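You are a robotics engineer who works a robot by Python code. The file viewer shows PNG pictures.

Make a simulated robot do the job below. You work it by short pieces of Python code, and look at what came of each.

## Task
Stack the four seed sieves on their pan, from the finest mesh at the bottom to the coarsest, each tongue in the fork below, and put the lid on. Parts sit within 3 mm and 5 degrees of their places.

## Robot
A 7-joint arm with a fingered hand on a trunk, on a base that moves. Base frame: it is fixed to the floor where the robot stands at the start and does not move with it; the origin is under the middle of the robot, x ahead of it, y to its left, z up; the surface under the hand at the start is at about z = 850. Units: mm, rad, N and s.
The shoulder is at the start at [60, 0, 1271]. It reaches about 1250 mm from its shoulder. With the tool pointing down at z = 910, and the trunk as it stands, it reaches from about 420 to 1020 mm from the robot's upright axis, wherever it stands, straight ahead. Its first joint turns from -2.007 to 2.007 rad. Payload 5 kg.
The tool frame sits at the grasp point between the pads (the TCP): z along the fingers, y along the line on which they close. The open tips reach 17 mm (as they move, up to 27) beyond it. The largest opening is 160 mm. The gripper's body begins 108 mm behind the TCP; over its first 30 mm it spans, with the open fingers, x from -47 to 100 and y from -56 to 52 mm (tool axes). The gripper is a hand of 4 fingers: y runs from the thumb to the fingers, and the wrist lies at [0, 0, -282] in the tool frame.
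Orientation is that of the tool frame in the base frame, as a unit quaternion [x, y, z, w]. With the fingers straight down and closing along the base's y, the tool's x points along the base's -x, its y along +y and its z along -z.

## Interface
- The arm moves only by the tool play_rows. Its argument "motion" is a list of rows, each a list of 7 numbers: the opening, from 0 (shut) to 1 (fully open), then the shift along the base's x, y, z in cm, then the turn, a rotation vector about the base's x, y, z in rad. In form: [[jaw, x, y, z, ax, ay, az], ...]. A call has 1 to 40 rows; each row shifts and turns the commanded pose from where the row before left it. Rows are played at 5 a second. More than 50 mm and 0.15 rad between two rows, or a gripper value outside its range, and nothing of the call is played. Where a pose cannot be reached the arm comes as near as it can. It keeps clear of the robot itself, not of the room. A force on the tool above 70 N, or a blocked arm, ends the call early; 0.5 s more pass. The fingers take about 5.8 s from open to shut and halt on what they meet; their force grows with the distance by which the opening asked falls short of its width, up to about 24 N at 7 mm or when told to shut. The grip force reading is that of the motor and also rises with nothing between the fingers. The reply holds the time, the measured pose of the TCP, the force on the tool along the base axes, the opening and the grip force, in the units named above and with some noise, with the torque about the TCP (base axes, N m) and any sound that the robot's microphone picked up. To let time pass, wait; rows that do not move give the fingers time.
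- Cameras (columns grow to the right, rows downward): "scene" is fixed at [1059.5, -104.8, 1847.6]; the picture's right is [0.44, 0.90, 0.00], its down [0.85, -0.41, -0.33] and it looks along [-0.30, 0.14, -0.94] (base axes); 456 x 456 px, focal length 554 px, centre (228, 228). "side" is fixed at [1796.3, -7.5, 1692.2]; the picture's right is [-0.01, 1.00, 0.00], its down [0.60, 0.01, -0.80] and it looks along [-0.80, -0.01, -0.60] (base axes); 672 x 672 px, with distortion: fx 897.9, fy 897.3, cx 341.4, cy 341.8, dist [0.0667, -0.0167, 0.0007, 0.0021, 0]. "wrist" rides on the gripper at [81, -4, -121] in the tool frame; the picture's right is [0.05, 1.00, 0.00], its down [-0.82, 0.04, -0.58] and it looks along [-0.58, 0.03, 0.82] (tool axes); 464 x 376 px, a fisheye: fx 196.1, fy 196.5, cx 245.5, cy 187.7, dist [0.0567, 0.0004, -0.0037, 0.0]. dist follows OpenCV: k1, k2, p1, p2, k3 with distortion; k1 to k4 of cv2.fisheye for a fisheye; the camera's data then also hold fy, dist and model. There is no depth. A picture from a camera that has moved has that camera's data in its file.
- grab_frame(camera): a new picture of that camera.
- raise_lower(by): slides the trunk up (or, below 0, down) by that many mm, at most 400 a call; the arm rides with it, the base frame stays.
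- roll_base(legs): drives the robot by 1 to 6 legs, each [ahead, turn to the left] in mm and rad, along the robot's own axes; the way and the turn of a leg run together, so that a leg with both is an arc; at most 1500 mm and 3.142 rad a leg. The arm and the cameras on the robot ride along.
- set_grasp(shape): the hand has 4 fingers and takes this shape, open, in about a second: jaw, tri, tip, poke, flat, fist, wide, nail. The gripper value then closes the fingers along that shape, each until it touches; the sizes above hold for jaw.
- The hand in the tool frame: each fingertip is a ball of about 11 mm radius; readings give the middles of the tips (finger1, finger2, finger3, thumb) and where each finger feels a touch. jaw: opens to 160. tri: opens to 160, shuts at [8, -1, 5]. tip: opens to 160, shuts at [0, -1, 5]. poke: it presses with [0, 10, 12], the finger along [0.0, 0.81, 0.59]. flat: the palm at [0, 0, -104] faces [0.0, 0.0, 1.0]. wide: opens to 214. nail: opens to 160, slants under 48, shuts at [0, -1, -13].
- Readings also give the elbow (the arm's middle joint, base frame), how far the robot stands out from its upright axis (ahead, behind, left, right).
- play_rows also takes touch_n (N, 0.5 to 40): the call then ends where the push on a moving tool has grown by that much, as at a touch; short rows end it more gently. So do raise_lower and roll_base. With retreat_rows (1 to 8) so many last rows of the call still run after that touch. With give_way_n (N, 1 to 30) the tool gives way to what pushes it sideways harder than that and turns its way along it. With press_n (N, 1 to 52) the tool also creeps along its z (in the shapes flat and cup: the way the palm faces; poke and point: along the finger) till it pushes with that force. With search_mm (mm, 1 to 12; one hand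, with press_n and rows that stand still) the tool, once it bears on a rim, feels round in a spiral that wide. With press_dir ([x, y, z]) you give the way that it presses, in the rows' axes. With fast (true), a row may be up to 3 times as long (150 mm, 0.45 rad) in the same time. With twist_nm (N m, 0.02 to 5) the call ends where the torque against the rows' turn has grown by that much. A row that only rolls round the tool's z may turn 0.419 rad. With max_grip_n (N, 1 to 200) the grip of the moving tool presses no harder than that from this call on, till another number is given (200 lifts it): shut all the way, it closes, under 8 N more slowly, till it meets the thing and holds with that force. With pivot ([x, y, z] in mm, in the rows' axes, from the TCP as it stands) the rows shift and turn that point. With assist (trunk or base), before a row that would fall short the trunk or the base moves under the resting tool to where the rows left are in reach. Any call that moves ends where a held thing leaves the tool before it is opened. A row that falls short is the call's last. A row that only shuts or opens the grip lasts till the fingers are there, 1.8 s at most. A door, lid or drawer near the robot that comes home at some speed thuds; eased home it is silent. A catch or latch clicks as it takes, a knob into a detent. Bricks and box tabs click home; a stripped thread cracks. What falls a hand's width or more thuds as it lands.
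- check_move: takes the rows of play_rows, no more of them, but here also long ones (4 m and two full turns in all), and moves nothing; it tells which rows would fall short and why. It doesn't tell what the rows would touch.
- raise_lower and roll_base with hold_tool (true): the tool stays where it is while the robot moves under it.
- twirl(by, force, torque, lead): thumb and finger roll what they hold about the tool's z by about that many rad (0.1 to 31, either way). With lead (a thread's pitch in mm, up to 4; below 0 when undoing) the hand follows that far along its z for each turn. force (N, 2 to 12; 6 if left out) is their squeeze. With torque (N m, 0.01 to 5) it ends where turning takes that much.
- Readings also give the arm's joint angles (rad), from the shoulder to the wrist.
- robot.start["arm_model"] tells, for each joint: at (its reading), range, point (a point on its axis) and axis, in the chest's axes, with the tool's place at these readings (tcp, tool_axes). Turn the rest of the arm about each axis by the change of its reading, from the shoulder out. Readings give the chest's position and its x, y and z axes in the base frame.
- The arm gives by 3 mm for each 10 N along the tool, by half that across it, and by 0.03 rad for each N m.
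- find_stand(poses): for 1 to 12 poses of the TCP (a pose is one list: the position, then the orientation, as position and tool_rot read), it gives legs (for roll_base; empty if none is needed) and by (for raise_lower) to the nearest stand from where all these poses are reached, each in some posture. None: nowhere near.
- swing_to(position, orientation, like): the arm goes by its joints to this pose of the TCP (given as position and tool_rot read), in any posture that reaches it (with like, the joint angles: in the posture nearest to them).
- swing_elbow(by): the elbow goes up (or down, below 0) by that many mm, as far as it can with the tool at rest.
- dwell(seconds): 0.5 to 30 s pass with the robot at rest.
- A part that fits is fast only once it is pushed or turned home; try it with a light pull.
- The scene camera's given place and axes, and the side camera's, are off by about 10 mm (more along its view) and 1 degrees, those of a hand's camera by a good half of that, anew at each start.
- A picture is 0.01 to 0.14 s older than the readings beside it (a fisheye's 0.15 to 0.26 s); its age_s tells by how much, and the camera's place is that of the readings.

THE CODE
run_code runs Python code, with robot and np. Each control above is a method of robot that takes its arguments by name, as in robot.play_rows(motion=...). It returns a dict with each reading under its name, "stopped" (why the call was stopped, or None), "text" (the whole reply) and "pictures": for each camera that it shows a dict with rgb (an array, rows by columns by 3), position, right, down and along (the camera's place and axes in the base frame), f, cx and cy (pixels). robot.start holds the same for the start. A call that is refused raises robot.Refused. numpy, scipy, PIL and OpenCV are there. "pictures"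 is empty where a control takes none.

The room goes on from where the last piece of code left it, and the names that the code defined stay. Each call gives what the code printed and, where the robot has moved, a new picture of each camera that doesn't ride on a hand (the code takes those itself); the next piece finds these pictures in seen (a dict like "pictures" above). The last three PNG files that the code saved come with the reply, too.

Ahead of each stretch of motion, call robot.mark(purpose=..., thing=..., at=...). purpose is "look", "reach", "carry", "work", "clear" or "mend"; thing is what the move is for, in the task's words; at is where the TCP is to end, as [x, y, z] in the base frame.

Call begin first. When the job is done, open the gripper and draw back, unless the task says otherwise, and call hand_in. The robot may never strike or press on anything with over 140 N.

Request:
begin()

```text
The code runs in /workdir/runs/start0.
t: 0.0
position: [611.1, -183.4, 1092.8]
tool_rot: [0.0, 1.0, 0.002, 0.0]
ft_force: [0.0, 0.5, 1.2]
torque: [0.03, 0.0, 0.03]
grip_width: 160.0
grip_force: 0.0
shape: jaw
fingertips: [[30.4, 89.4, 6.8], [-0.6, 90.1, 7.7], [-29.5, 90.5, 6.0], [-0.3, -92.6, 4.3]]
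joint angles: [0.67, 0.482, 0.428, 2.005, -0.297, 0.716, -1.63]
elbow: [279.0, -151.6, 1694.7]
trunk travel left (down, up): [-626.0, 364.0]
robot x, y, heading: [-1.4, 1.1, 0.0]
stands out: [668.0, 310.0, 350.0, 350.0]
chest position: [0.1, -0.2, 1271.9]
chest axes: [[1.0, 0.0, -0.0001], [0.0, 1.0, 0.0], [0.0001, 0.0, 1.0]]
at 0 s; pictures: scene, side
```

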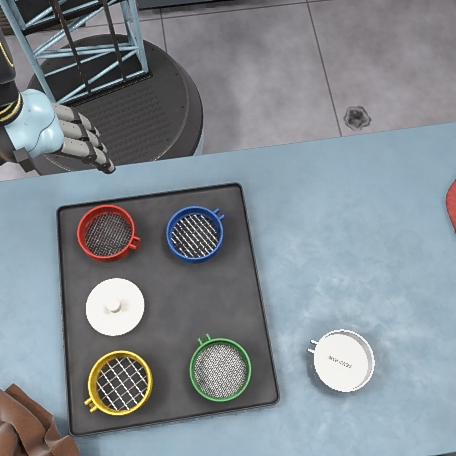

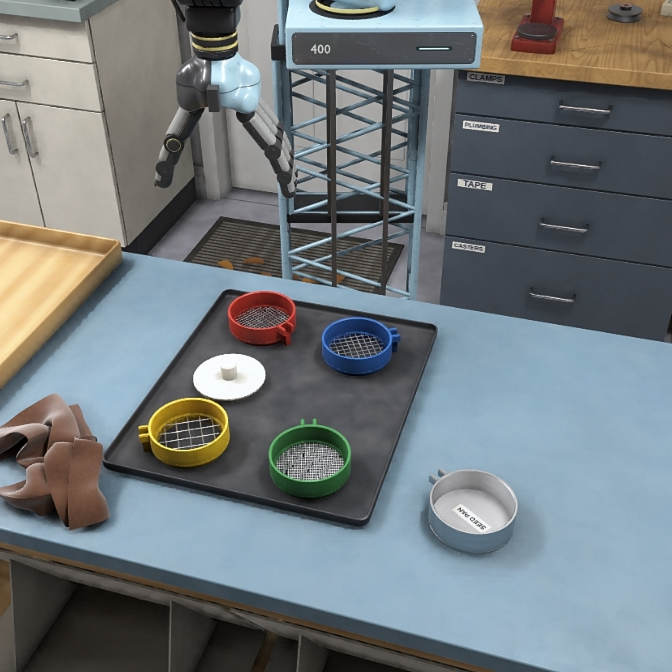

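```python
from PIL import Image
import cv2
print(robot.start.keys())
print(robot.start['arm_model'])
P=robot.start['pictures']
for k,v in P.items():
    print(k,{a:b for a,b in v.items() if a!='rgb'})
def crop(im,box,s,name):
    I=Image.fromarray(im).crop(box); I=I.resize((int(I.width*s),int(I.height*s)),Image.LANCZOS); I.save(name)
w=robot.grab_frame(camera='wrist')
print({a:b for a,b in w['pictures']['wrist'].items() if a!='rgb'})
crop(w['pictures']['wrist']['rgb'],(0,0,464,376),2,'w.png')
crop(P['scene']['rgb'],(50,170,400,440),3.5,'a.png')
crop(P['side']['rgb'],(110,270,540,570),3,'b.png')
```

```text
dict_keys(['stopped', 'text', 't', 'position', 'tool_rot', 'ft_force', 'torque', 'grip_width', 'grip_force', 'shape', 'fingertips', 'joint angles', 'elbow', 'trunk travel left (down, up)', 'robot x, y, heading', 'stands out', 'chest position', 'chest axes', 'pictures', 'arm_model'])
{'at': [0.6709, 0.48084, 0.4283, 2.00538, -0.29601, 0.71489, -1.63066], 'range': [[-1.95477, 1.95477], [-0.31416, 2.70526], [-2.56563, 2.56563], [0.03491, 2.56563], [-2.86234, 2.86234], [-2.00713, 2.00713], [-3.00197, 3.00197]], 'point': [[59.9, 0.0, -99.9], [59.9, 0.0, 0.1], [114.2, -43.0, 132.9], [279.2, -151.1, 424.5], [406.1, -171.3, 340.3], [611.2, -183.4, 103.7], [611.3, -183.3, 33.7]], 'axis': [[0.0001, 0.0, -1.0], [0.6217, 0.7832, 0.0], [0.3623, -0.2876, 0.8866], [0.2771, 0.9414, 0.1921], [0.6546, -0.0386, -0.755], [0.0598, 0.9982, 0.0009], [0.0004, 0.0008, -1.0]], 'slides': [False, False, False, False, False, False, False], 'tcp': [611.3, -183.1, -178.0], 'tool_axes': [[-1.0, 0.0, -0.0004], [0.0, 1.0, 0.0008], [0.0004, 0.0008, -1.0]]}
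scene {'position': array([1059.5, -104.8, 1847.6]), 'right': array([0.4352, 0.9003, 0.    ]), 'down': array([ 0.8492, -0.4105, -0.332 ]), 'along': array([-0.2989,  0.1445, -0.9433]), 'f': 553.9, 'cx': 228.0, 'cy': 228.0, 'age_s': 0.037}
wrist {'position': array([ 532.1, -186.6, 1214.9]), 'right': array([-5.160e-02,  9.987e-01, -7.000e-04]), 'down': array([0.815 , 0.0425, 0.5779]), 'along': array([ 0.5771,  0.0292, -0.8161]), 'f': 196.1, 'cx': 245.5, 'cy': 187.7, 'fy': 196.5, 'dist': array([ 0.0567,  0.0004, -0.0037,  0.    ]), 'model': 'fisheye', 'age_s': 0.194}
side {'position': array([1796.3,   -7.5, 1692.2]), 'right': array([-0.0127,  0.9999,  0.    ]), 'down': array([ 0.6005,  0.0076, -0.7996]), 'along': array([-0.7995, -0.0101, -0.6005]), 'f': 897.9, 'cx': 341.4, 'cy': 341.8, 'fy': 897.3, 'dist': array([ 0.0667, -0.0167,  0.0007,  0.0021,  0.    ]), 'model': 'radial', 'age_s': 0.031}
{'position': array([ 532.1, -186.6, 1214.9]), 'right': array([-5.160e-02,  9.987e-01, -7.000e-04]), 'down': array([0.815 , 0.0425, 0.5779]), 'along': array([ 0.5771,  0.0292, -0.8161]), 'f': 196.1, 'cx': 245.5, 'cy': 187.7, 'fy': 196.5, 'dist': array([ 0.0567,  0.0004, -0.0037,  0.    ]), 'model': 'fisheye', 'age_s': 0.194}
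at 0 s; pictures: w.png, a.png, b.png
```

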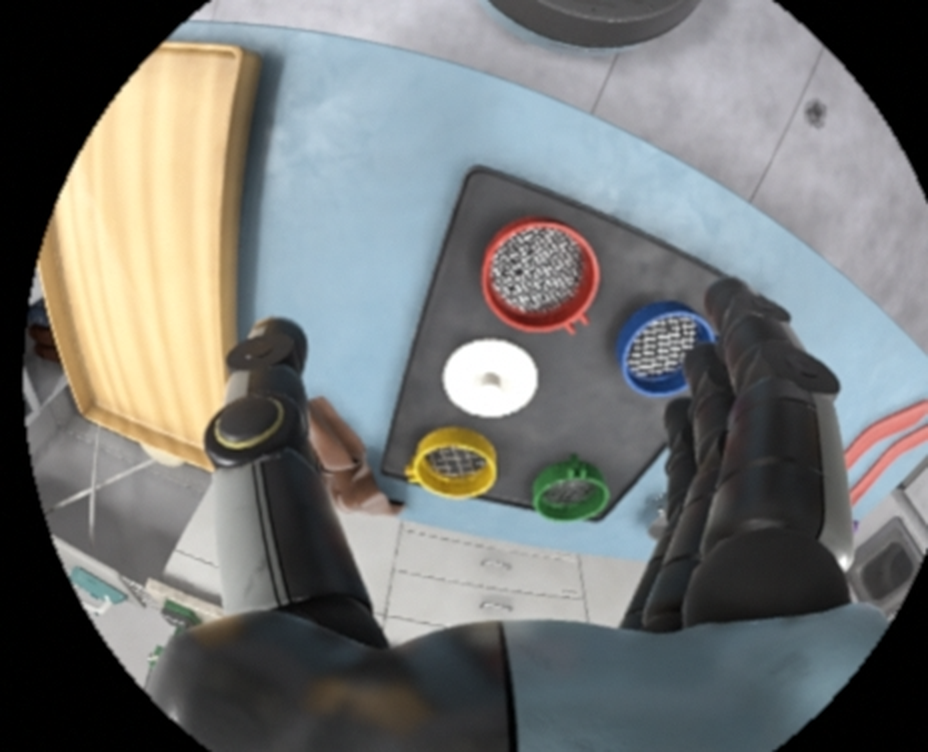

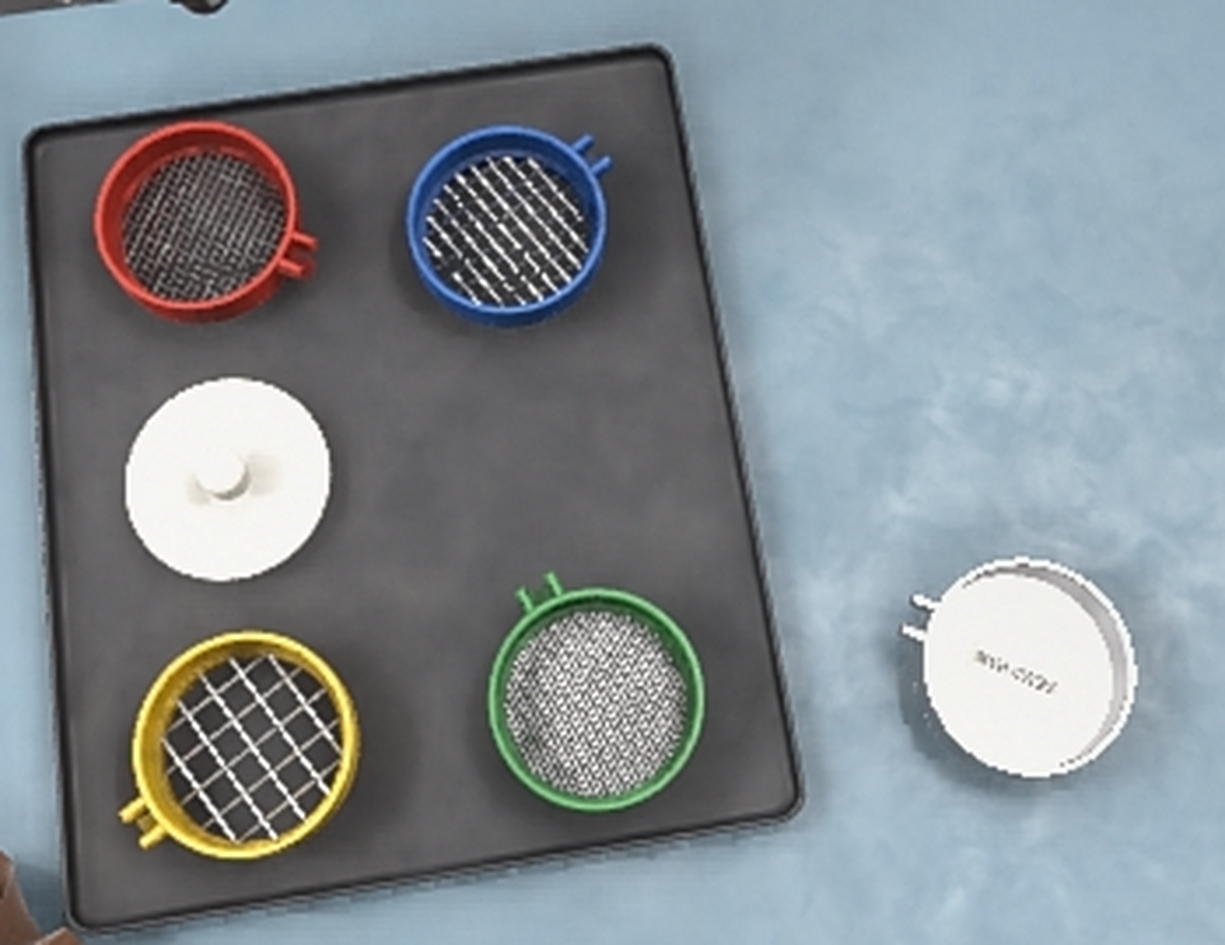

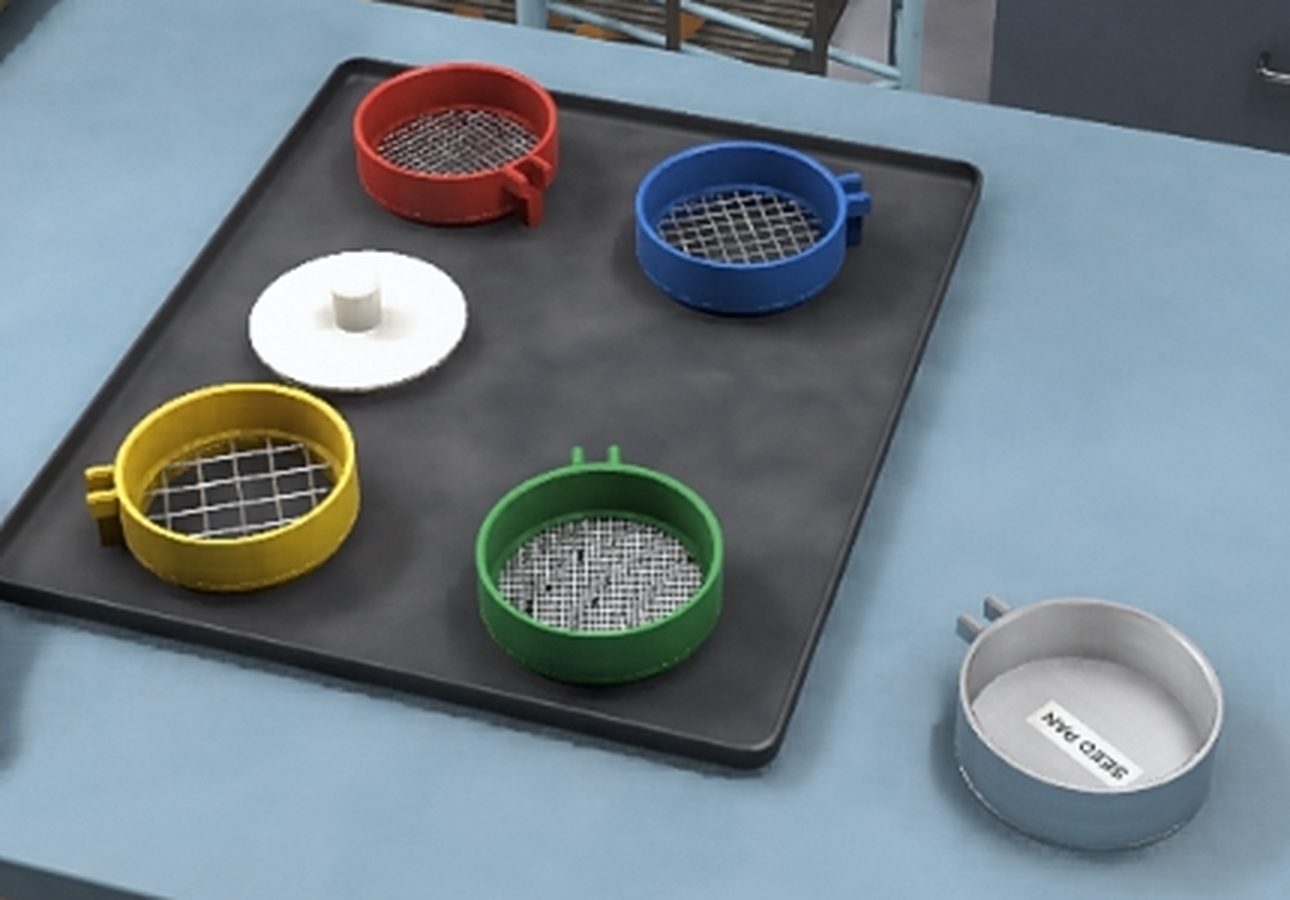

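```python
def avg(cam,n=8):
    ims=[]
    for i in range(n):
        r=robot.grab_frame(camera=cam); p=r['pictures'][cam]; ims.append(p['rgb'].astype(float))
    q=dict(p); q['rgb']=np.clip(np.mean(ims,0)+.5,0,255).astype(np.uint8); q['fl']=np.mean(ims,0)
    return q
S0=avg('scene'); D0=avg('side'); W0=avg('wrist')
def tile(items,name,cols=3):
    ims=[]
    for im,c,h,s in items:
        I=Image.fromarray(im).crop((int(c[0]-h),int(c[1]-h),int(c[0]+h),int(c[1]+h))).resize((int(2*h*s),int(2*h*s)),Image.BICUBIC); ims.append(I)
    w=max(i.width for i in ims)
    rows=(len(ims)+cols-1)//cols
    O=Image.new('RGB',(w*cols,w*rows))
    for k,I in enumerate(ims): O.paste(I,((k%cols)*w,(k//cols)*w))
    O.save(name)
sc={'red':(107,233),'blue':(196,234),'lid':(115,307),'yellow':(120,383),'green':(221,368),'pan':(342,360)}
sd={'red':(263,318),'blue':(360,345),'lid':(229,376),'yellow':(186,432),'green':(310,458),'pan':(472,510)}
tile([(S0['rgb'],c,42,6) for c in sc.values()],'a.png')
tile([(D0['rgb'],c,52,5) for c in sd.values()],'b.png')
print(robot.grab_frame(camera='side')['text'])
```

```text
taken
at 0 s; pictures: a.png, b.png
```

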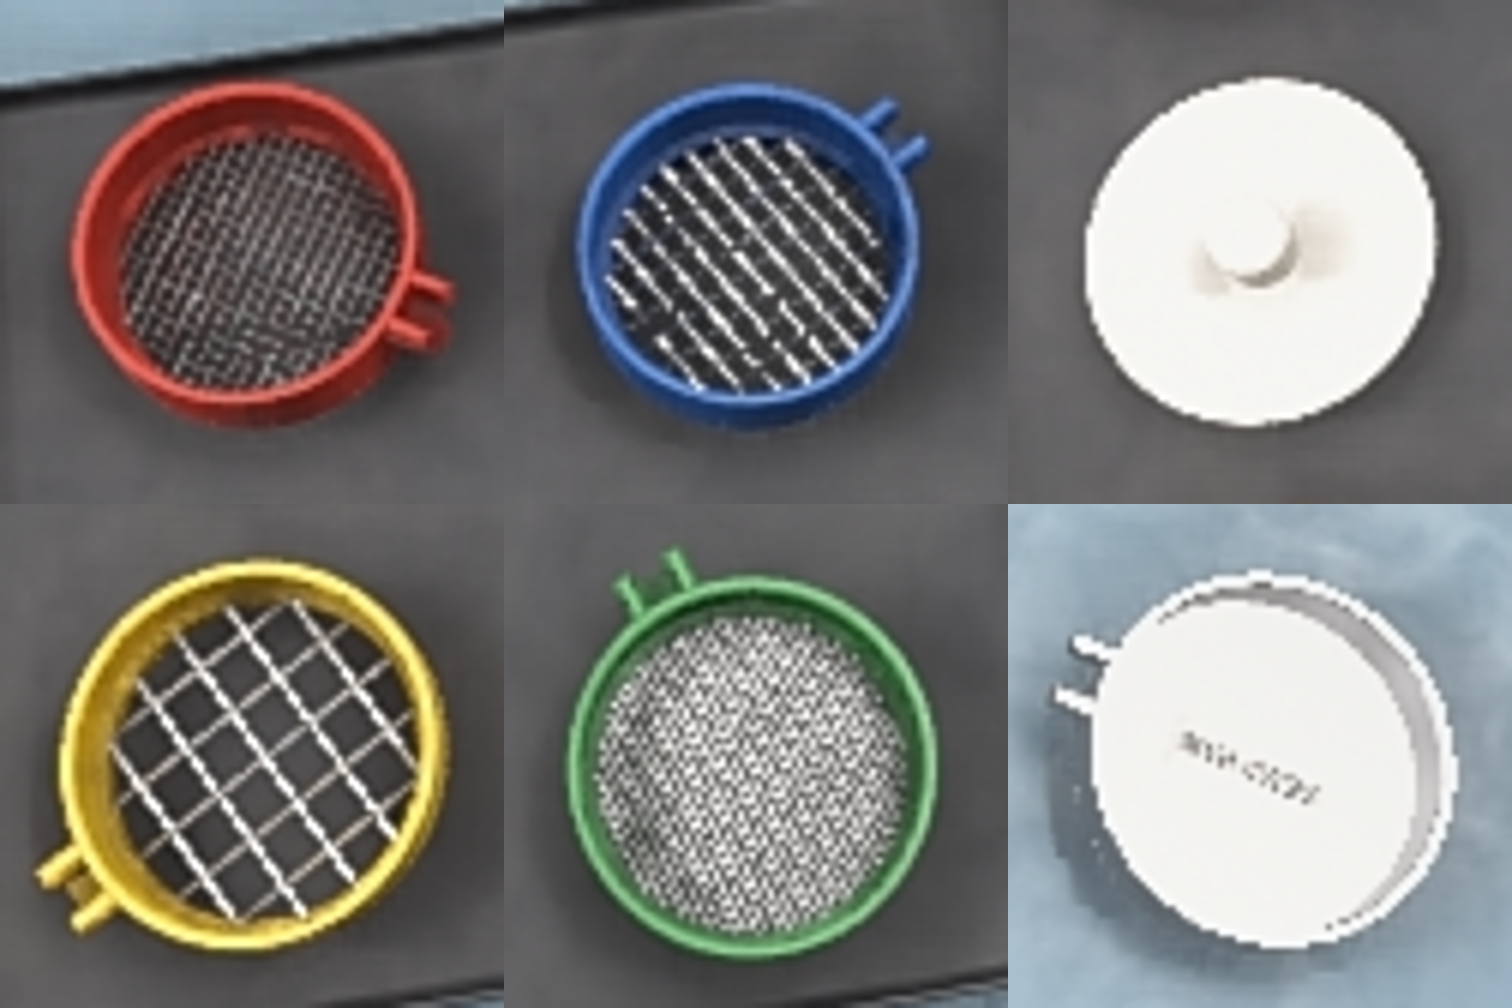

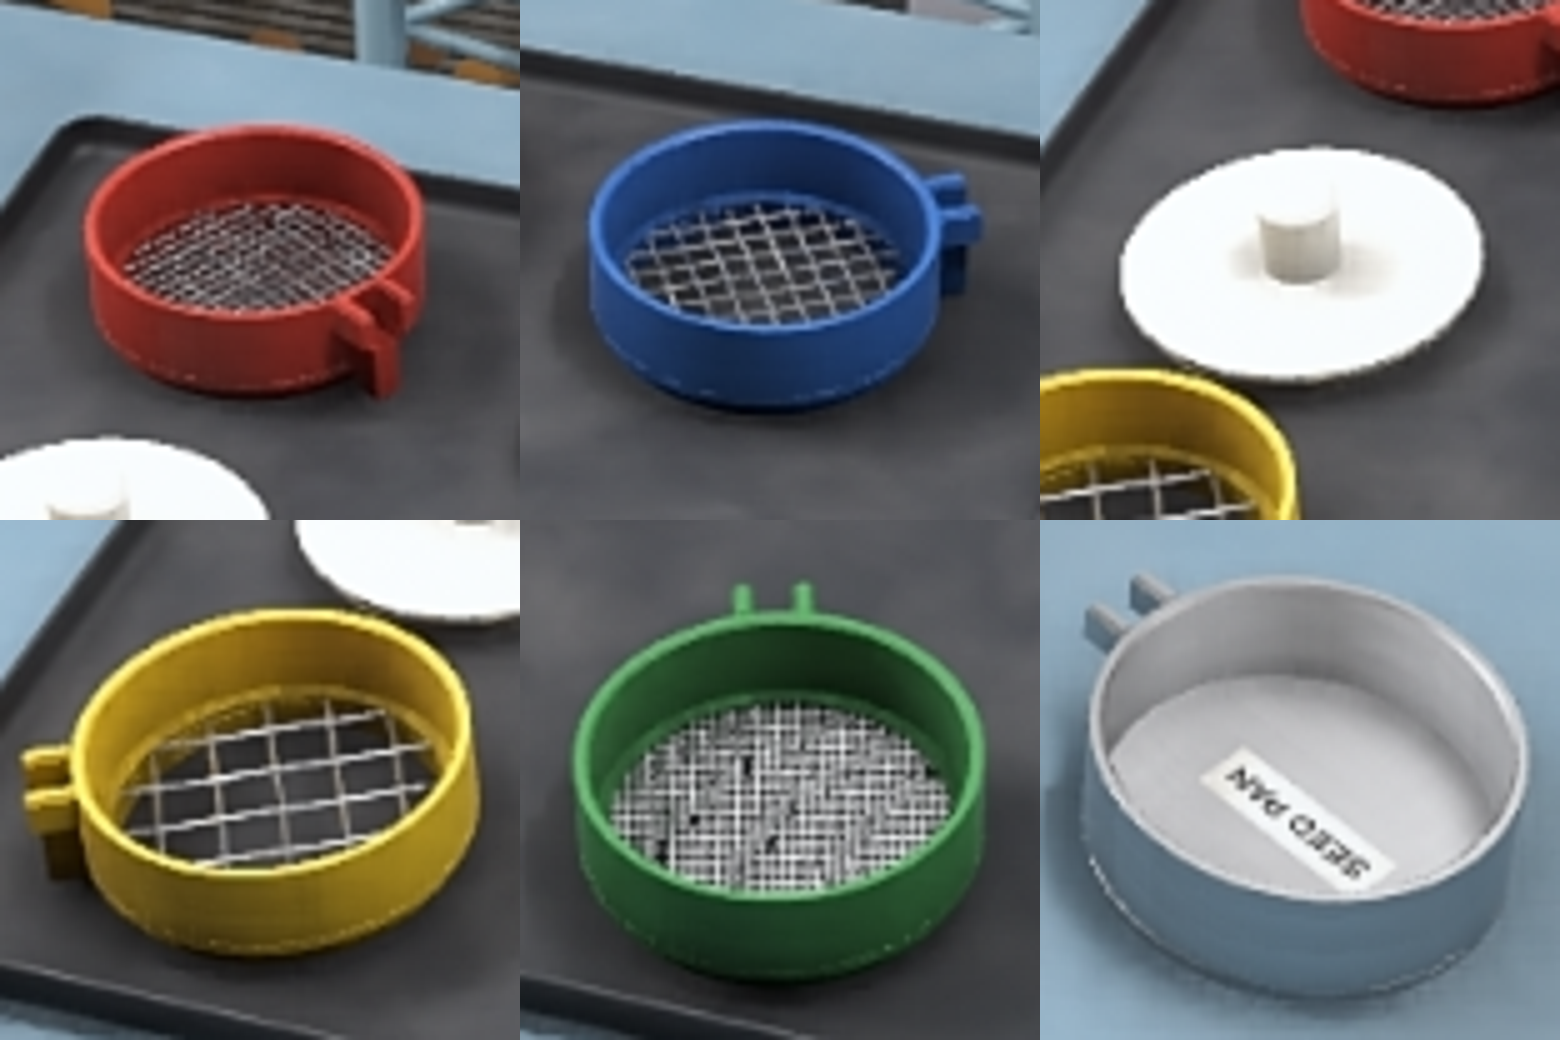

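```python
from scipy.spatial.transform import Rotation as Rot
from scipy.optimize import least_squares
from scipy.ndimage import map_coordinates, gaussian_filter
def camR(c): 
    M=np.array([c['right'],c['down'],c['along']],float)
    u,s,vt=np.linalg.svd(M); return u@vt
def proj(c,X):
    X=np.atleast_2d(X); Y=(X-c['position'])@camR(c).T
    f=c['f']; fy=c.get('fy',f); m=c.get('model')
    if m=='fisheye':
        r=np.hypot(Y[:,0],Y[:,1]); th=np.arctan2(r,Y[:,2]); k=c['dist']
        td=th*(1+k[0]*th**2+k[1]*th**4+k[2]*th**6+k[3]*th**8)
        x=Y[:,0]/np.maximum(r,1e-9)*td; y=Y[:,1]/np.maximum(r,1e-9)*td
    else:
        x=Y[:,0]/Y[:,2]; y=Y[:,1]/Y[:,2]
        if m=='radial':
            k1,k2,p1,p2,k3=c['dist']; r2=x*x+y*y; d=1+k1*r2+k2*r2**2+k3*r2**3
            x,y=x*d+2*p1*x*y+p2*(r2+2*x*x), y*d+p1*(r2+2*y*y)+2*p2*x*y
    return np.stack([f*x+c['cx'],fy*y+c['cy']],1)
def ray(c,uv):
    uv=np.atleast_2d(np.array(uv,float)); f=c['f']; fy=c.get('fy',f); m=c.get('model')
    x=(uv[:,0]-c['cx'])/f; y=(uv[:,1]-c['cy'])/fy
    if m=='fisheye':
        td=np.hypot(x,y); th=td.copy(); k=c['dist']
        for i in range(30): th=td/(1+k[0]*th**2+k[1]*th**4+k[2]*th**6+k[3]*th**8)
        d=np.stack([x/td*np.sin(th),y/td*np.sin(th),np.cos(th)],1)
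    else:
        if m=='radial':
            k1,k2,p1,p2,k3=c['dist']; x0,y0=x.copy(),y.copy()
            for i in range(30):
                r2=x*x+y*y; dd=1+k1*r2+k2*r2**2+k3*r2**3
                x,y=(x0-2*p1*x*y-p2*(r2+2*x*x))/dd,(y0-p1*(r2+2*y*y)-2*p2*x*y)/dd
        d=np.stack([x,y,np.ones_like(x)],1); d/=np.linalg.norm(d,axis=1)[:,None]
    return d@camR(c)
def onz(c,uv,z):
    d=ray(c,uv); p=c['position']; return p+d*((z-p[2])/d[:,2])[:,None]
def tri(obs):
    A=np.zeros((3,3)); b=np.zeros(3)
    for c,uv in obs:
        d=ray(c,uv)[0]; M=np.eye(3)-np.outer(d,d); A+=M; b+=M@c['position']
    X=np.linalg.solve(A,b)
    return X,[np.round(proj(c,X)[0]-uv,1) for c,uv in obs]
names=list(sc)
def fromS(n,p): k=names.index(n); return np.array([sc[n][0]-42+(p[0]-(k%3)*504)/6, sc[n][1]-42+(p[1]-(k//3)*504)/6])
def fromD(n,p): k=names.index(n); return np.array([sd[n][0]-52+(p[0]-(k%3)*520)/5, sd[n][1]-52+(p[1]-(k//3)*520)/5])
cS={'red':(245,243),'blue':(747,244),'lid':(1261,251),'yellow':(251,755),'green':(752,766),'pan':(1275,759)}
cD={'red':(255,222),'blue':(766,226),'lid':(1302,262),'yellow':(272,744),'green':(780,755),'pan':(1310,738)}
for n in names:
    print(n,tri([(S0,fromS(n,cS[n])),(D0,fromD(n,cD[n]))]))
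cW={'red':(541/2,274/2),'blue':(670/2,348/2),'lid':(491/2,378/2),'yellow':(455/2,469/2),'green':(571/2,496/2)}
for n in cW:
    print(n,tri([(S0,fromS(n,cS[n])),(D0,fromD(n,cD[n])),(W0,np.array(cW[n]))]))
crop(W0['rgb'],(185,70,375,275),6,'w.png')
```

```text
red (array([ 670.04977221, -152.37600243,  904.69701069]), [array([ 4.4, -2.5]), array([-5.9,  0.3])])
blue (array([741.29040231,  -8.05588196, 904.76879798]), [array([ 5., -3.]), array([-7.1,  0.9])])
lid (array([ 797.48583625, -190.55288032,  878.04782088]), [array([ 4.8, -2.8]), array([-6.7,  0.1])])
yellow (array([ 924.37270687, -228.54689293,  899.76797311]), [array([ 5.3, -3.3]), array([-7.7, -0.1])])
green (array([977.61554262, -68.66021221, 900.64105018]), [array([ 5.8, -3.6]), array([-8.9,  0.7])])
pan (array([1054.9697013 ,  127.46174631,  896.83894408]), [array([ 6.6, -3.8]), array([-10.8,   1.9])])
red (array([ 656.50635709, -148.17174765,  891.36555635]), [array([ 5.3, -7.3]), array([-1.9,  2.3]), array([-6.6,  2.7])])
blue (array([725.44641414,  -2.60071028, 889.11011289]), [array([ 4.5, -8.7]), array([-3.4,  3. ]), array([-5.1,  2.6])])
lid (array([ 788.2454376 , -186.04252625,  865.77142519]), [array([ 6.4, -7.1]), array([-2.2,  2.7]), array([-5.6,  1.9])])
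yellow (array([ 917.5405965 , -224.68177385,  887.38236137]), [array([ 7.2, -7.6]), array([-2.9,  3.4]), array([-4.7,  1.7])])
green (array([968.91603795, -63.72214448, 886.73253253]), [array([ 6.2, -8.9]), array([-4.5,  3.9]), array([-3.8,  1.7])])
at 0 s; pictures: w.png
```

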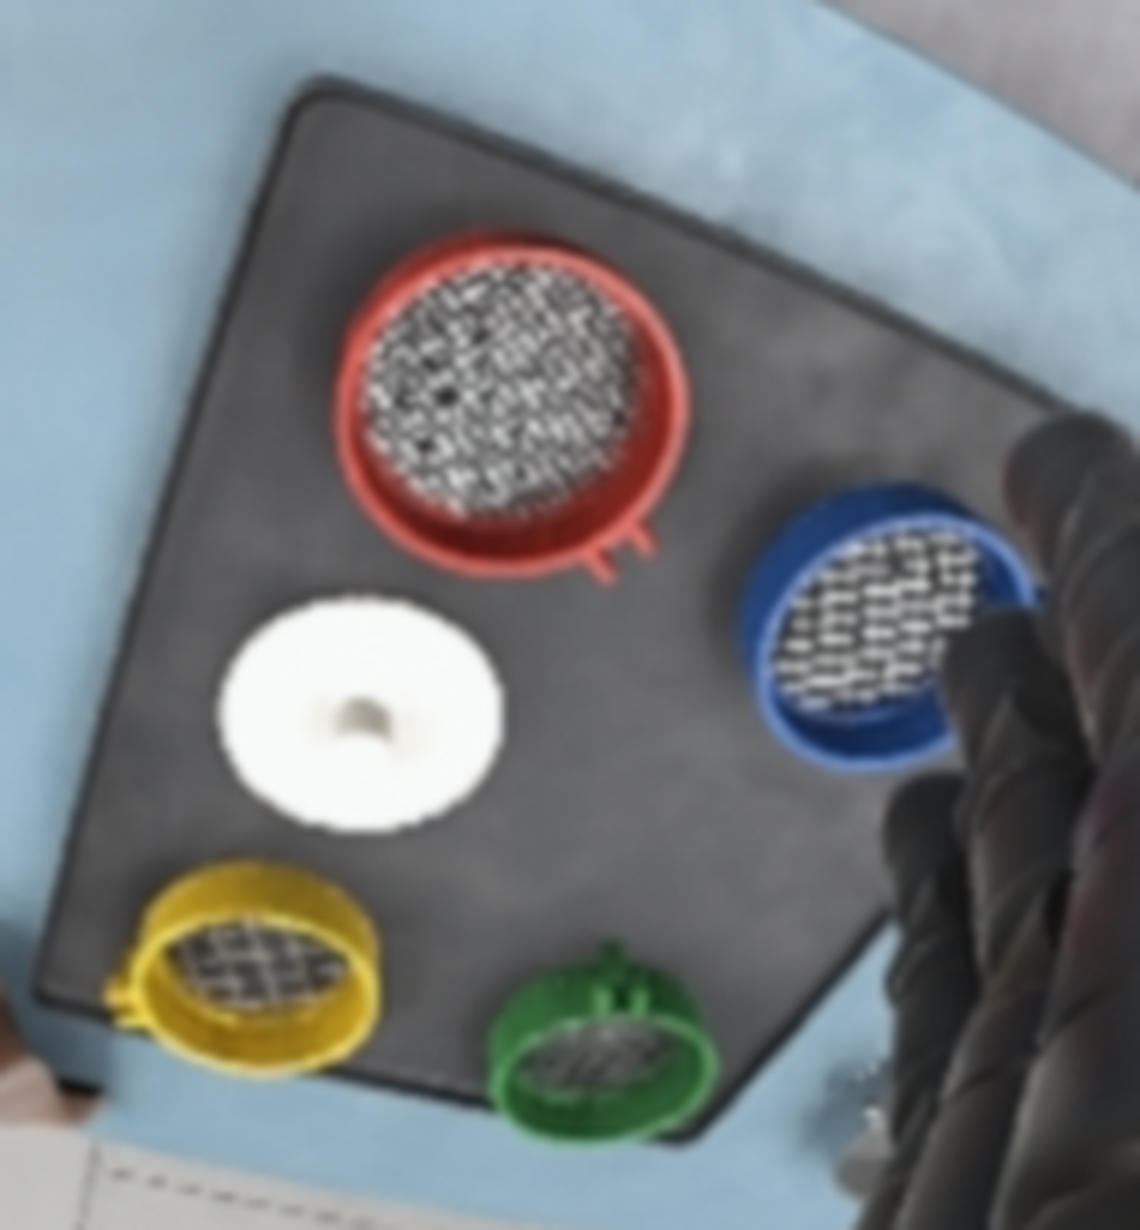

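```python
def circ(C,R,a): return np.stack([C[0]+R*np.cos(a),C[1]+R*np.sin(a),np.full_like(a,C[2])],1)
def samp(im,uv,order=3): return map_coordinates(im,[uv[...,1]-.5,uv[...,0]-.5],order=order,mode='nearest')
def circres(c,uv,C,R):
    # signed pixel distance of points from the projected horizontal circle
    X=onz(c,uv,C[2]); a=np.arctan2(X[:,1]-C[1],X[:,0]-C[0])
    p=proj(c,circ(C,R,a)); t=proj(c,circ(C,R,a+1e-3))-p; t/=np.linalg.norm(t,axis=1)[:,None]
    return (uv-p)[:,0]*t[:,1]-(uv-p)[:,1]*t[:,0]
def chan(c,n):
    f=c['fl'] if 'fl' in c else c['rgb'].astype(float)
    r,g,b=f[...,0],f[...,1],f[...,2]
    return {'red':r,'blue':b,'green':g,'yellow':(r+g)/2,'pan':(r+g+b)/3,'lid':(r+g+b)/3}[n]
def colok(c,n,uv):
    f=c['fl'] if 'fl' in c else c['rgb'].astype(float)
    r,g,b=[samp(f[...,i],uv,1) for i in range(3)]
    return {'red':r>g*1.4,'blue':b>r*1.35,'green':(g>r*1.2)&(g>b*1.15),'yellow':g>b*1.4,'pan':r>120,'lid':r>-1}[n]
def ridge(c,n,C,R,w=3,N=120,mode='ridge',arc=None):
    a=np.linspace(0,2*np.pi,N,endpoint=False) if arc is None else np.linspace(arc[0],arc[1],N)
    p=proj(c,circ(C,R,a)); t=proj(c,circ(C,R,a+1e-3))-p; t/=np.linalg.norm(t,axis=1)[:,None]
    nr=np.stack([t[:,1],-t[:,0]],1); o=proj(c,circ(C,R+1,a))-p; nr*=np.sign((nr*o).sum(1))[:,None]
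    s=np.arange(-w-2,w+2.01,.1); f=c['fl'] if 'fl' in c else c['rgb'].astype(float)
    im=chan(c,n)
    pr=samp(im,p[:,None]+s[None,:,None]*nr[:,None])
    if mode=='ridge':
        sc_=pr[:,20:-20]-.5*(pr[:,:-40]+pr[:,40:])
        ok_=colok(c,n,p[:,None]+s[None,20:-20,None]*nr[:,None]); sc_=np.where(ok_,sc_,-50)
    elif mode=='fall': sc_=pr[:,15:-25]-pr[:,25:-15]
    elif mode=='rise': sc_=-(pr[:,15:-25]-pr[:,25:-15])
    k=sc_.argmax(1); ss=s[20:-20][k]; good=(sc_.max(1)>6)&(np.abs(ss)<w-.05)
    return (p+ss[:,None]*nr)[good]
def localfit(c,n,uv0,z,R,mode='ridge',ws=(4,2.5,1.5)):
    C=onz(c,uv0,z)[0]
    for w in ws:
        pts=ridge(c,n,C,R,w,mode=mode)
        r=least_squares(lambda q:circres(c,pts,[q[0],q[1],z],q[2]),[C[0],C[1],R],loss='cauchy',f_scale=.4)
        C=np.array([r.x[0],r.x[1],z]); R=r.x[2]
    keep=np.abs(r.fun)<1.0
    return C,R,pts[keep],np.std(r.fun[keep])
OBS=[]
cW={'red':(185+515/6,70+412/6),'blue':(185+895/6,70+640/6),'lid':(185+362/6,70+712/6),'yellow':(185+256/6,70+995/6),'green':(185+603/6,70+1078/6)}
for cn,c in (('scene',S0),('side',D0),('wrist',W0)):
    for n in names:
        if cn=='wrist' and n=='pan': continue
        uv=fromS(n,cS[n]) if cn=='scene' else fromD(n,cD[n]) if cn=='side' else cW[n]
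        mode='fall' if n=='lid' or (n=='pan' and cn=='scene') else 'ridge'
        C,R,pts,sdv=localfit(c,n,uv,866 if n=='lid' else 890,55 if mode=='fall' else 53,mode)
        print(cn,n,np.round(C,1),round(R,2),len(pts),round(sdv,2))
        OBS.append(dict(cam=cn,c=c,n=n,pts=pts,mode=mode))
def overlay(c,ptsl,box,s,name,lines=()):
    I=np.array(Image.fromarray(c['rgb']).crop(box).resize((int((box[2]-box[0])*s),int((box[3]-box[1])*s)),Image.BICUBIC))
    for pts in ptsl:
        for p in pts: cv2.circle(I,(int((p[0]-box[0])*s),int((p[1]-box[1])*s)),1,(255,0,255),-1)
    for L in lines:
        cv2.polylines(I,[np.round(((L-np.array(box[:2]))*s-.5)*16).astype(np.int32)],False,(0,255,255),1,cv2.LINE_AA,4)
    Image.fromarray(I).save(name)
overlay(S0,[o['pts'] for o in OBS if o['cam']=='scene'],(60,190,390,430),4,'a.png')
overlay(D0,[o['pts'] for o in OBS if o['cam']=='side'],(125,280,530,560),3.5,'b.png')
overlay(W0,[o['pts'] for o in OBS if o['cam']=='wrist'],(185,90,375,275),5,'w.png')
```

```text
scene red [ 664.3 -161.9  890. ] 50.19 120 0.13
scene blue [737.2 -16.6 890. ] 49.99 119 0.14
scene lid [ 794.6 -201.2  866. ] 52.24 120 0.16
scene yellow [ 922.9 -240.1  890. ] 50.31 120 0.16
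scene green [977.3 -79.4 890. ] 50.14 120 0.07
scene pan [1054.6  115.6  890. ] 51.44 119 0.23
side red [ 646.8 -146.4  890. ] 50.81 120 0.23
side blue [718.    2.1 890. ] 50.79 119 0.11
side lid [ 781.5 -183.5  866. ] 52.79 120 0.21
side yellow [ 911.6 -221.5  890. ] 50.83 120 0.15
side green [964.1 -58.5 890. ] 50.74 120 0.21
side pan [1043.6  141.4  890. ] 50.82 120 0.35
wrist red [ 657.1 -136.1  890. ] 49.89 120 0.2
wrist blue [728.9   9.9 890. ] 50.27 98 0.17
wrist lid [ 786.3 -174.3  866. ] 52.35 120 0.16
wrist yellow [ 914.3 -213.1  890. ] 49.77 120 0.15
wrist green [969.3 -52.6 890. ] 49.94 118 0.21
at 0 s; pictures: a.png, b.png, w.png
```

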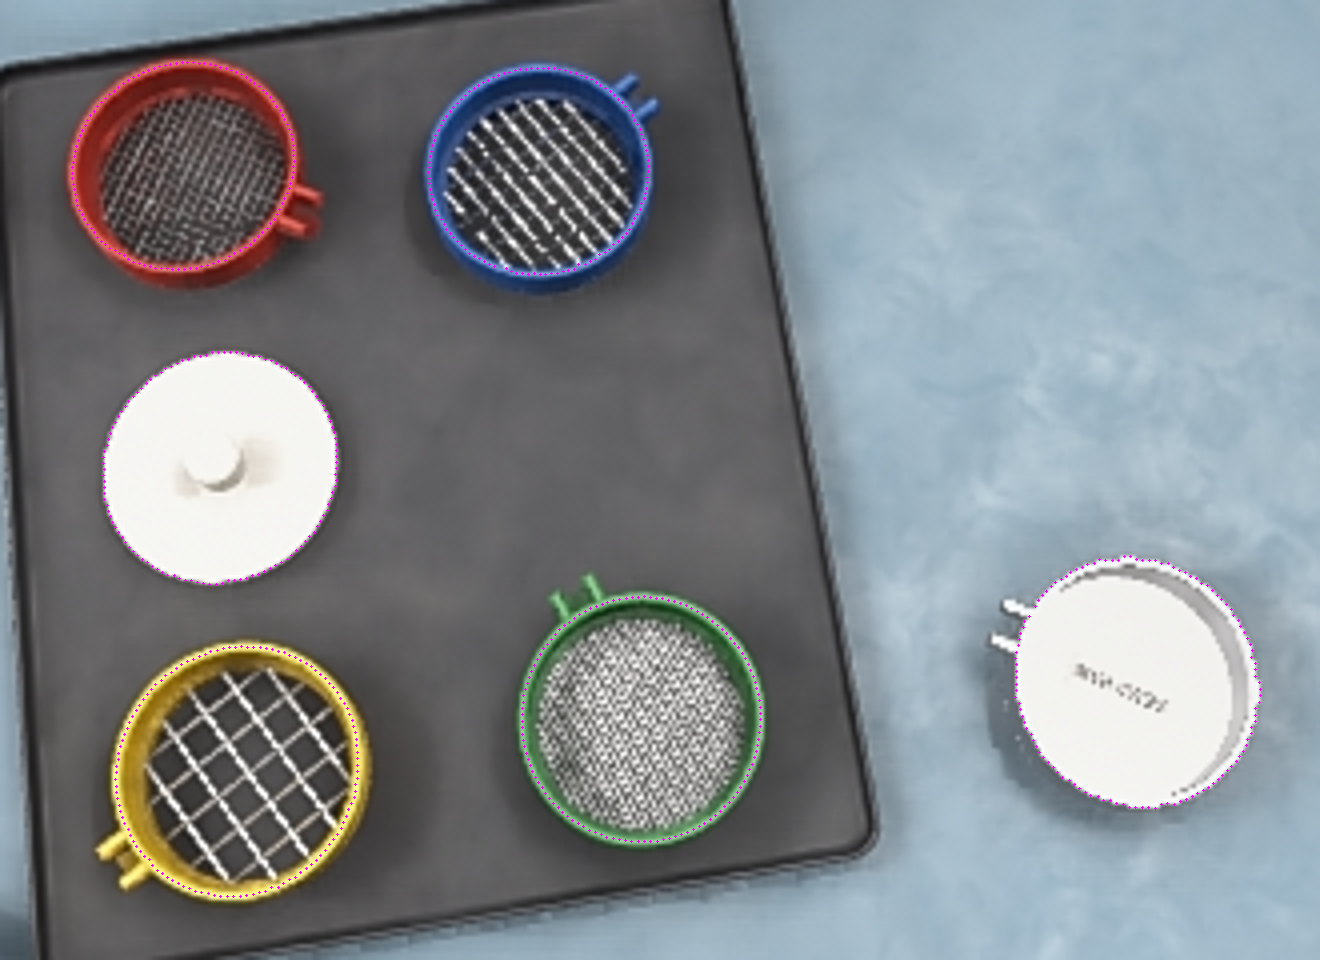

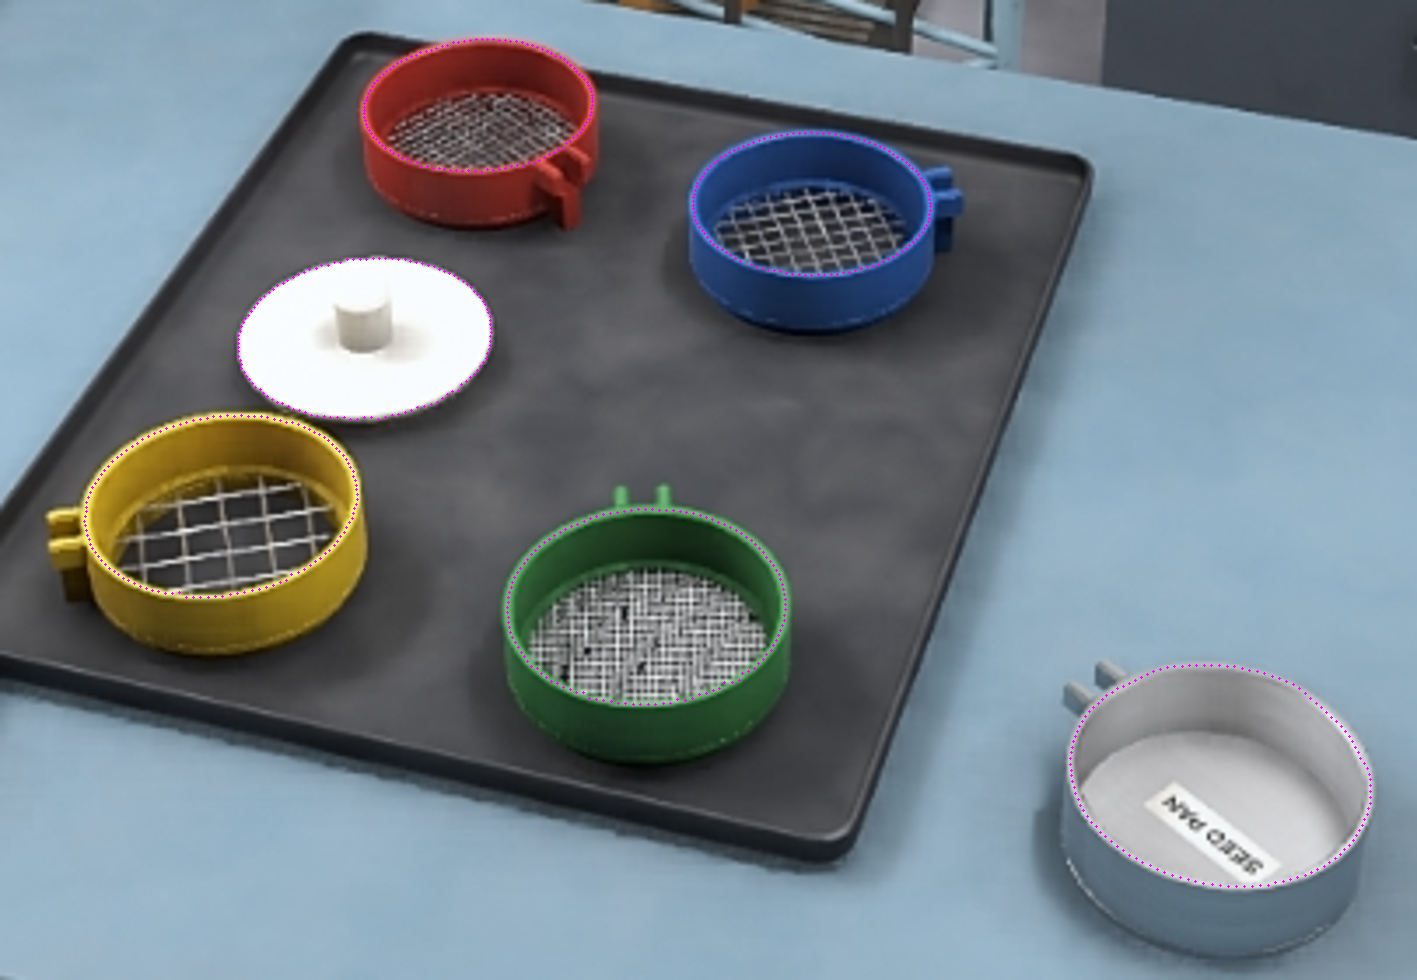

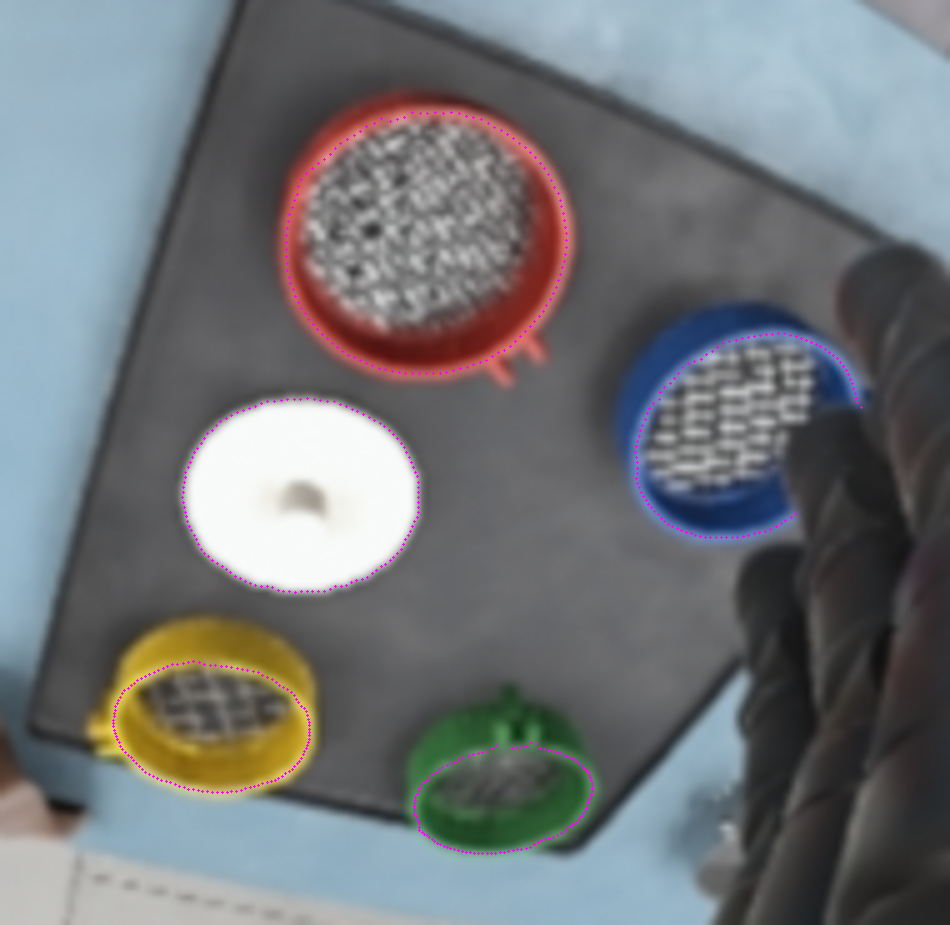

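```python
def corr(c,q):
    M=camR(c); d=dict(c)
    d['position']=np.array(c['position'],float)+M.T@q[:3]
    M2=(M.T@Rot.from_rotvec(q[3:]).as_matrix()).T
    d['right'],d['down'],d['along']=M2
    return d
sv=['red','blue','yellow','green']
PAR={'scene':np.zeros(6),'side':np.zeros(6),'wrist':np.zeros(6),'zs':np.array([890.]),'R':np.array([50.2]),'Ro':np.array([52.]),'Rl':np.array([52.3]),
 'red':np.array([657,-140.]),'blue':np.array([729,5.]),'yellow':np.array([914,-217.]),'green':np.array([969,-56.]),'lid':np.array([786,-178,866.]),'pan':np.array([1048,140,886.])}
PTS=[]  # (cam name, cam, uv, X, sigma)
def cen(P,n): return np.array([P[n][0],P[n][1],P['zs'][0]]) if len(P[n])==2 else P[n]
def getcam(P,o):
    c=corr(o['c'],P[o['cam']])
    if 'view' in o: c=corr(c,P[o['view']])
    return c
EXTRA=[]
def BA(verbose=True):
    global PAR,COV
    ks=list(PAR); ix=np.cumsum([0]+[len(PAR[k]) for k in ks])
    un=lambda x:{k:x[ix[i]:ix[i+1]] for i,k in enumerate(ks)}
    def res(x):
        P=un(x); r=[]
        for o in OBS:
            R=P['Rl'][0] if o['n'].startswith('lid') else P['Ro'][0] if o['mode']=='fall' else P['R'][0]
            e=circres(getcam(P,o),o['pts'][::2],cen(P,o['n']),R)
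            e=np.sign(e)*np.sqrt(2*.5**2*(np.sqrt(1+(e/.5)**2)-1))
            r.append(e/o.get('sig',1.2 if o['mode']=='fall' else .6))
        for cn,c,uv,X,s in PTS: r.append((proj(corr(c,P[cn]),X)[0]-uv)/s)
        for cn in('scene','side'): r.append(P[cn]/np.array([7,7,12,.012,.012,.012]))
        r.append(P['wrist']/np.array([4,4,6,.007,.007,.007]))
        for k in ks:
            if k.startswith('v_'): r.append(P[k]/np.array([.5,.5,.5,.002,.002,.002]))
        for e in EXTRA: r.append(np.atleast_1d(e(P)))
        return np.concatenate(r)
    r=least_squares(res,np.concatenate([PAR[k] for k in ks]),x_scale='jac')
    PAR=un(r.x); COV=np.linalg.inv(r.jac.T@r.jac); sdv=un(np.sqrt(np.diag(COV)))
    if verbose:
        print('cost',r.cost,len(r.fun))
        for k in ks: print(k,np.round(PAR[k],4 if len(PAR[k])==6 else 1),'+-',np.round(sdv[k],3 if len(PAR[k])==6 else 1))
np.set_printoptions(suppress=True,linewidth=160)
PAR['v_0']=np.zeros(6)
for o in OBS:
    if o['cam']=='wrist': o['view']='v_0'
BA()
def ortho(c,C,h=80,s=3):
    g=(np.arange(int(2*h*s))+.5)/s-h
    X=np.stack([C[0]+g[None,:]+0*g[:,None],C[1]-g[:,None]+0*g[None,:],np.full((len(g),len(g)),C[2])],-1)
    uv=proj(c,X.reshape(-1,3)).reshape(len(g),len(g),2)
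    return cv2.remap(c['rgb'],(uv[...,0]-.5).astype(np.float32),(uv[...,1]-.5).astype(np.float32),cv2.INTER_CUBIC)
def grid(ims,name,cols=3):
    while len(ims)%cols: ims=ims+[np.zeros_like(ims[0])]
    Image.fromarray(np.vstack([np.hstack(ims[i:i+cols]) for i in range(0,len(ims),cols)])).save(name)
Sc=corr(S0,PAR['scene']); Dc=corr(D0,PAR['side'])
grid([ortho(Sc,cen(PAR,n)) for n in names],'a.png'); grid([ortho(Dc,cen(PAR,n)) for n in names],'b.png')
```

```text
cost 38.552343957131306 1032
scene [ 4.3884 -4.6139 -0.88    0.011   0.0142 -0.0103] +- [4.523 4.576 6.546 0.004 0.004 0.004]
side [-2.7734  2.9124  2.9979 -0.0043  0.0061  0.0058] +- [5.064 4.567 9.397 0.001 0.003 0.003]
wrist [-1.0072  0.4238 -0.334  -0.0011 -0.0049 -0.0054] +- [3.553 3.882 4.302 0.003 0.003 0.004]
zs [888.1] +- [5.1]
R [50.4] +- [0.4]
Ro [52.3] +- [0.5]
Rl [52.5] +- [0.5]
red [ 658.5 -139.2] +- [3.8 3.4]
blue [730.1   7.4] +- [3.8 3.5]
yellow [ 919.1 -216.1] +- [3.9 3.4]
green [972.5 -54.7] +- [4.  3.4]
lid [ 789.6 -177.4  863.1] +- [3.7 3.4 5.2]
pan [1049.3  143.7  884.1] +- [4.5 4.  5.1]
v_0 [-0.0158  0.0066 -0.0022 -0.0001 -0.0004 -0.0004] +- [0.499 0.5   0.499 0.002 0.002 0.002]
at 0 s; pictures: a.png, b.png
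```

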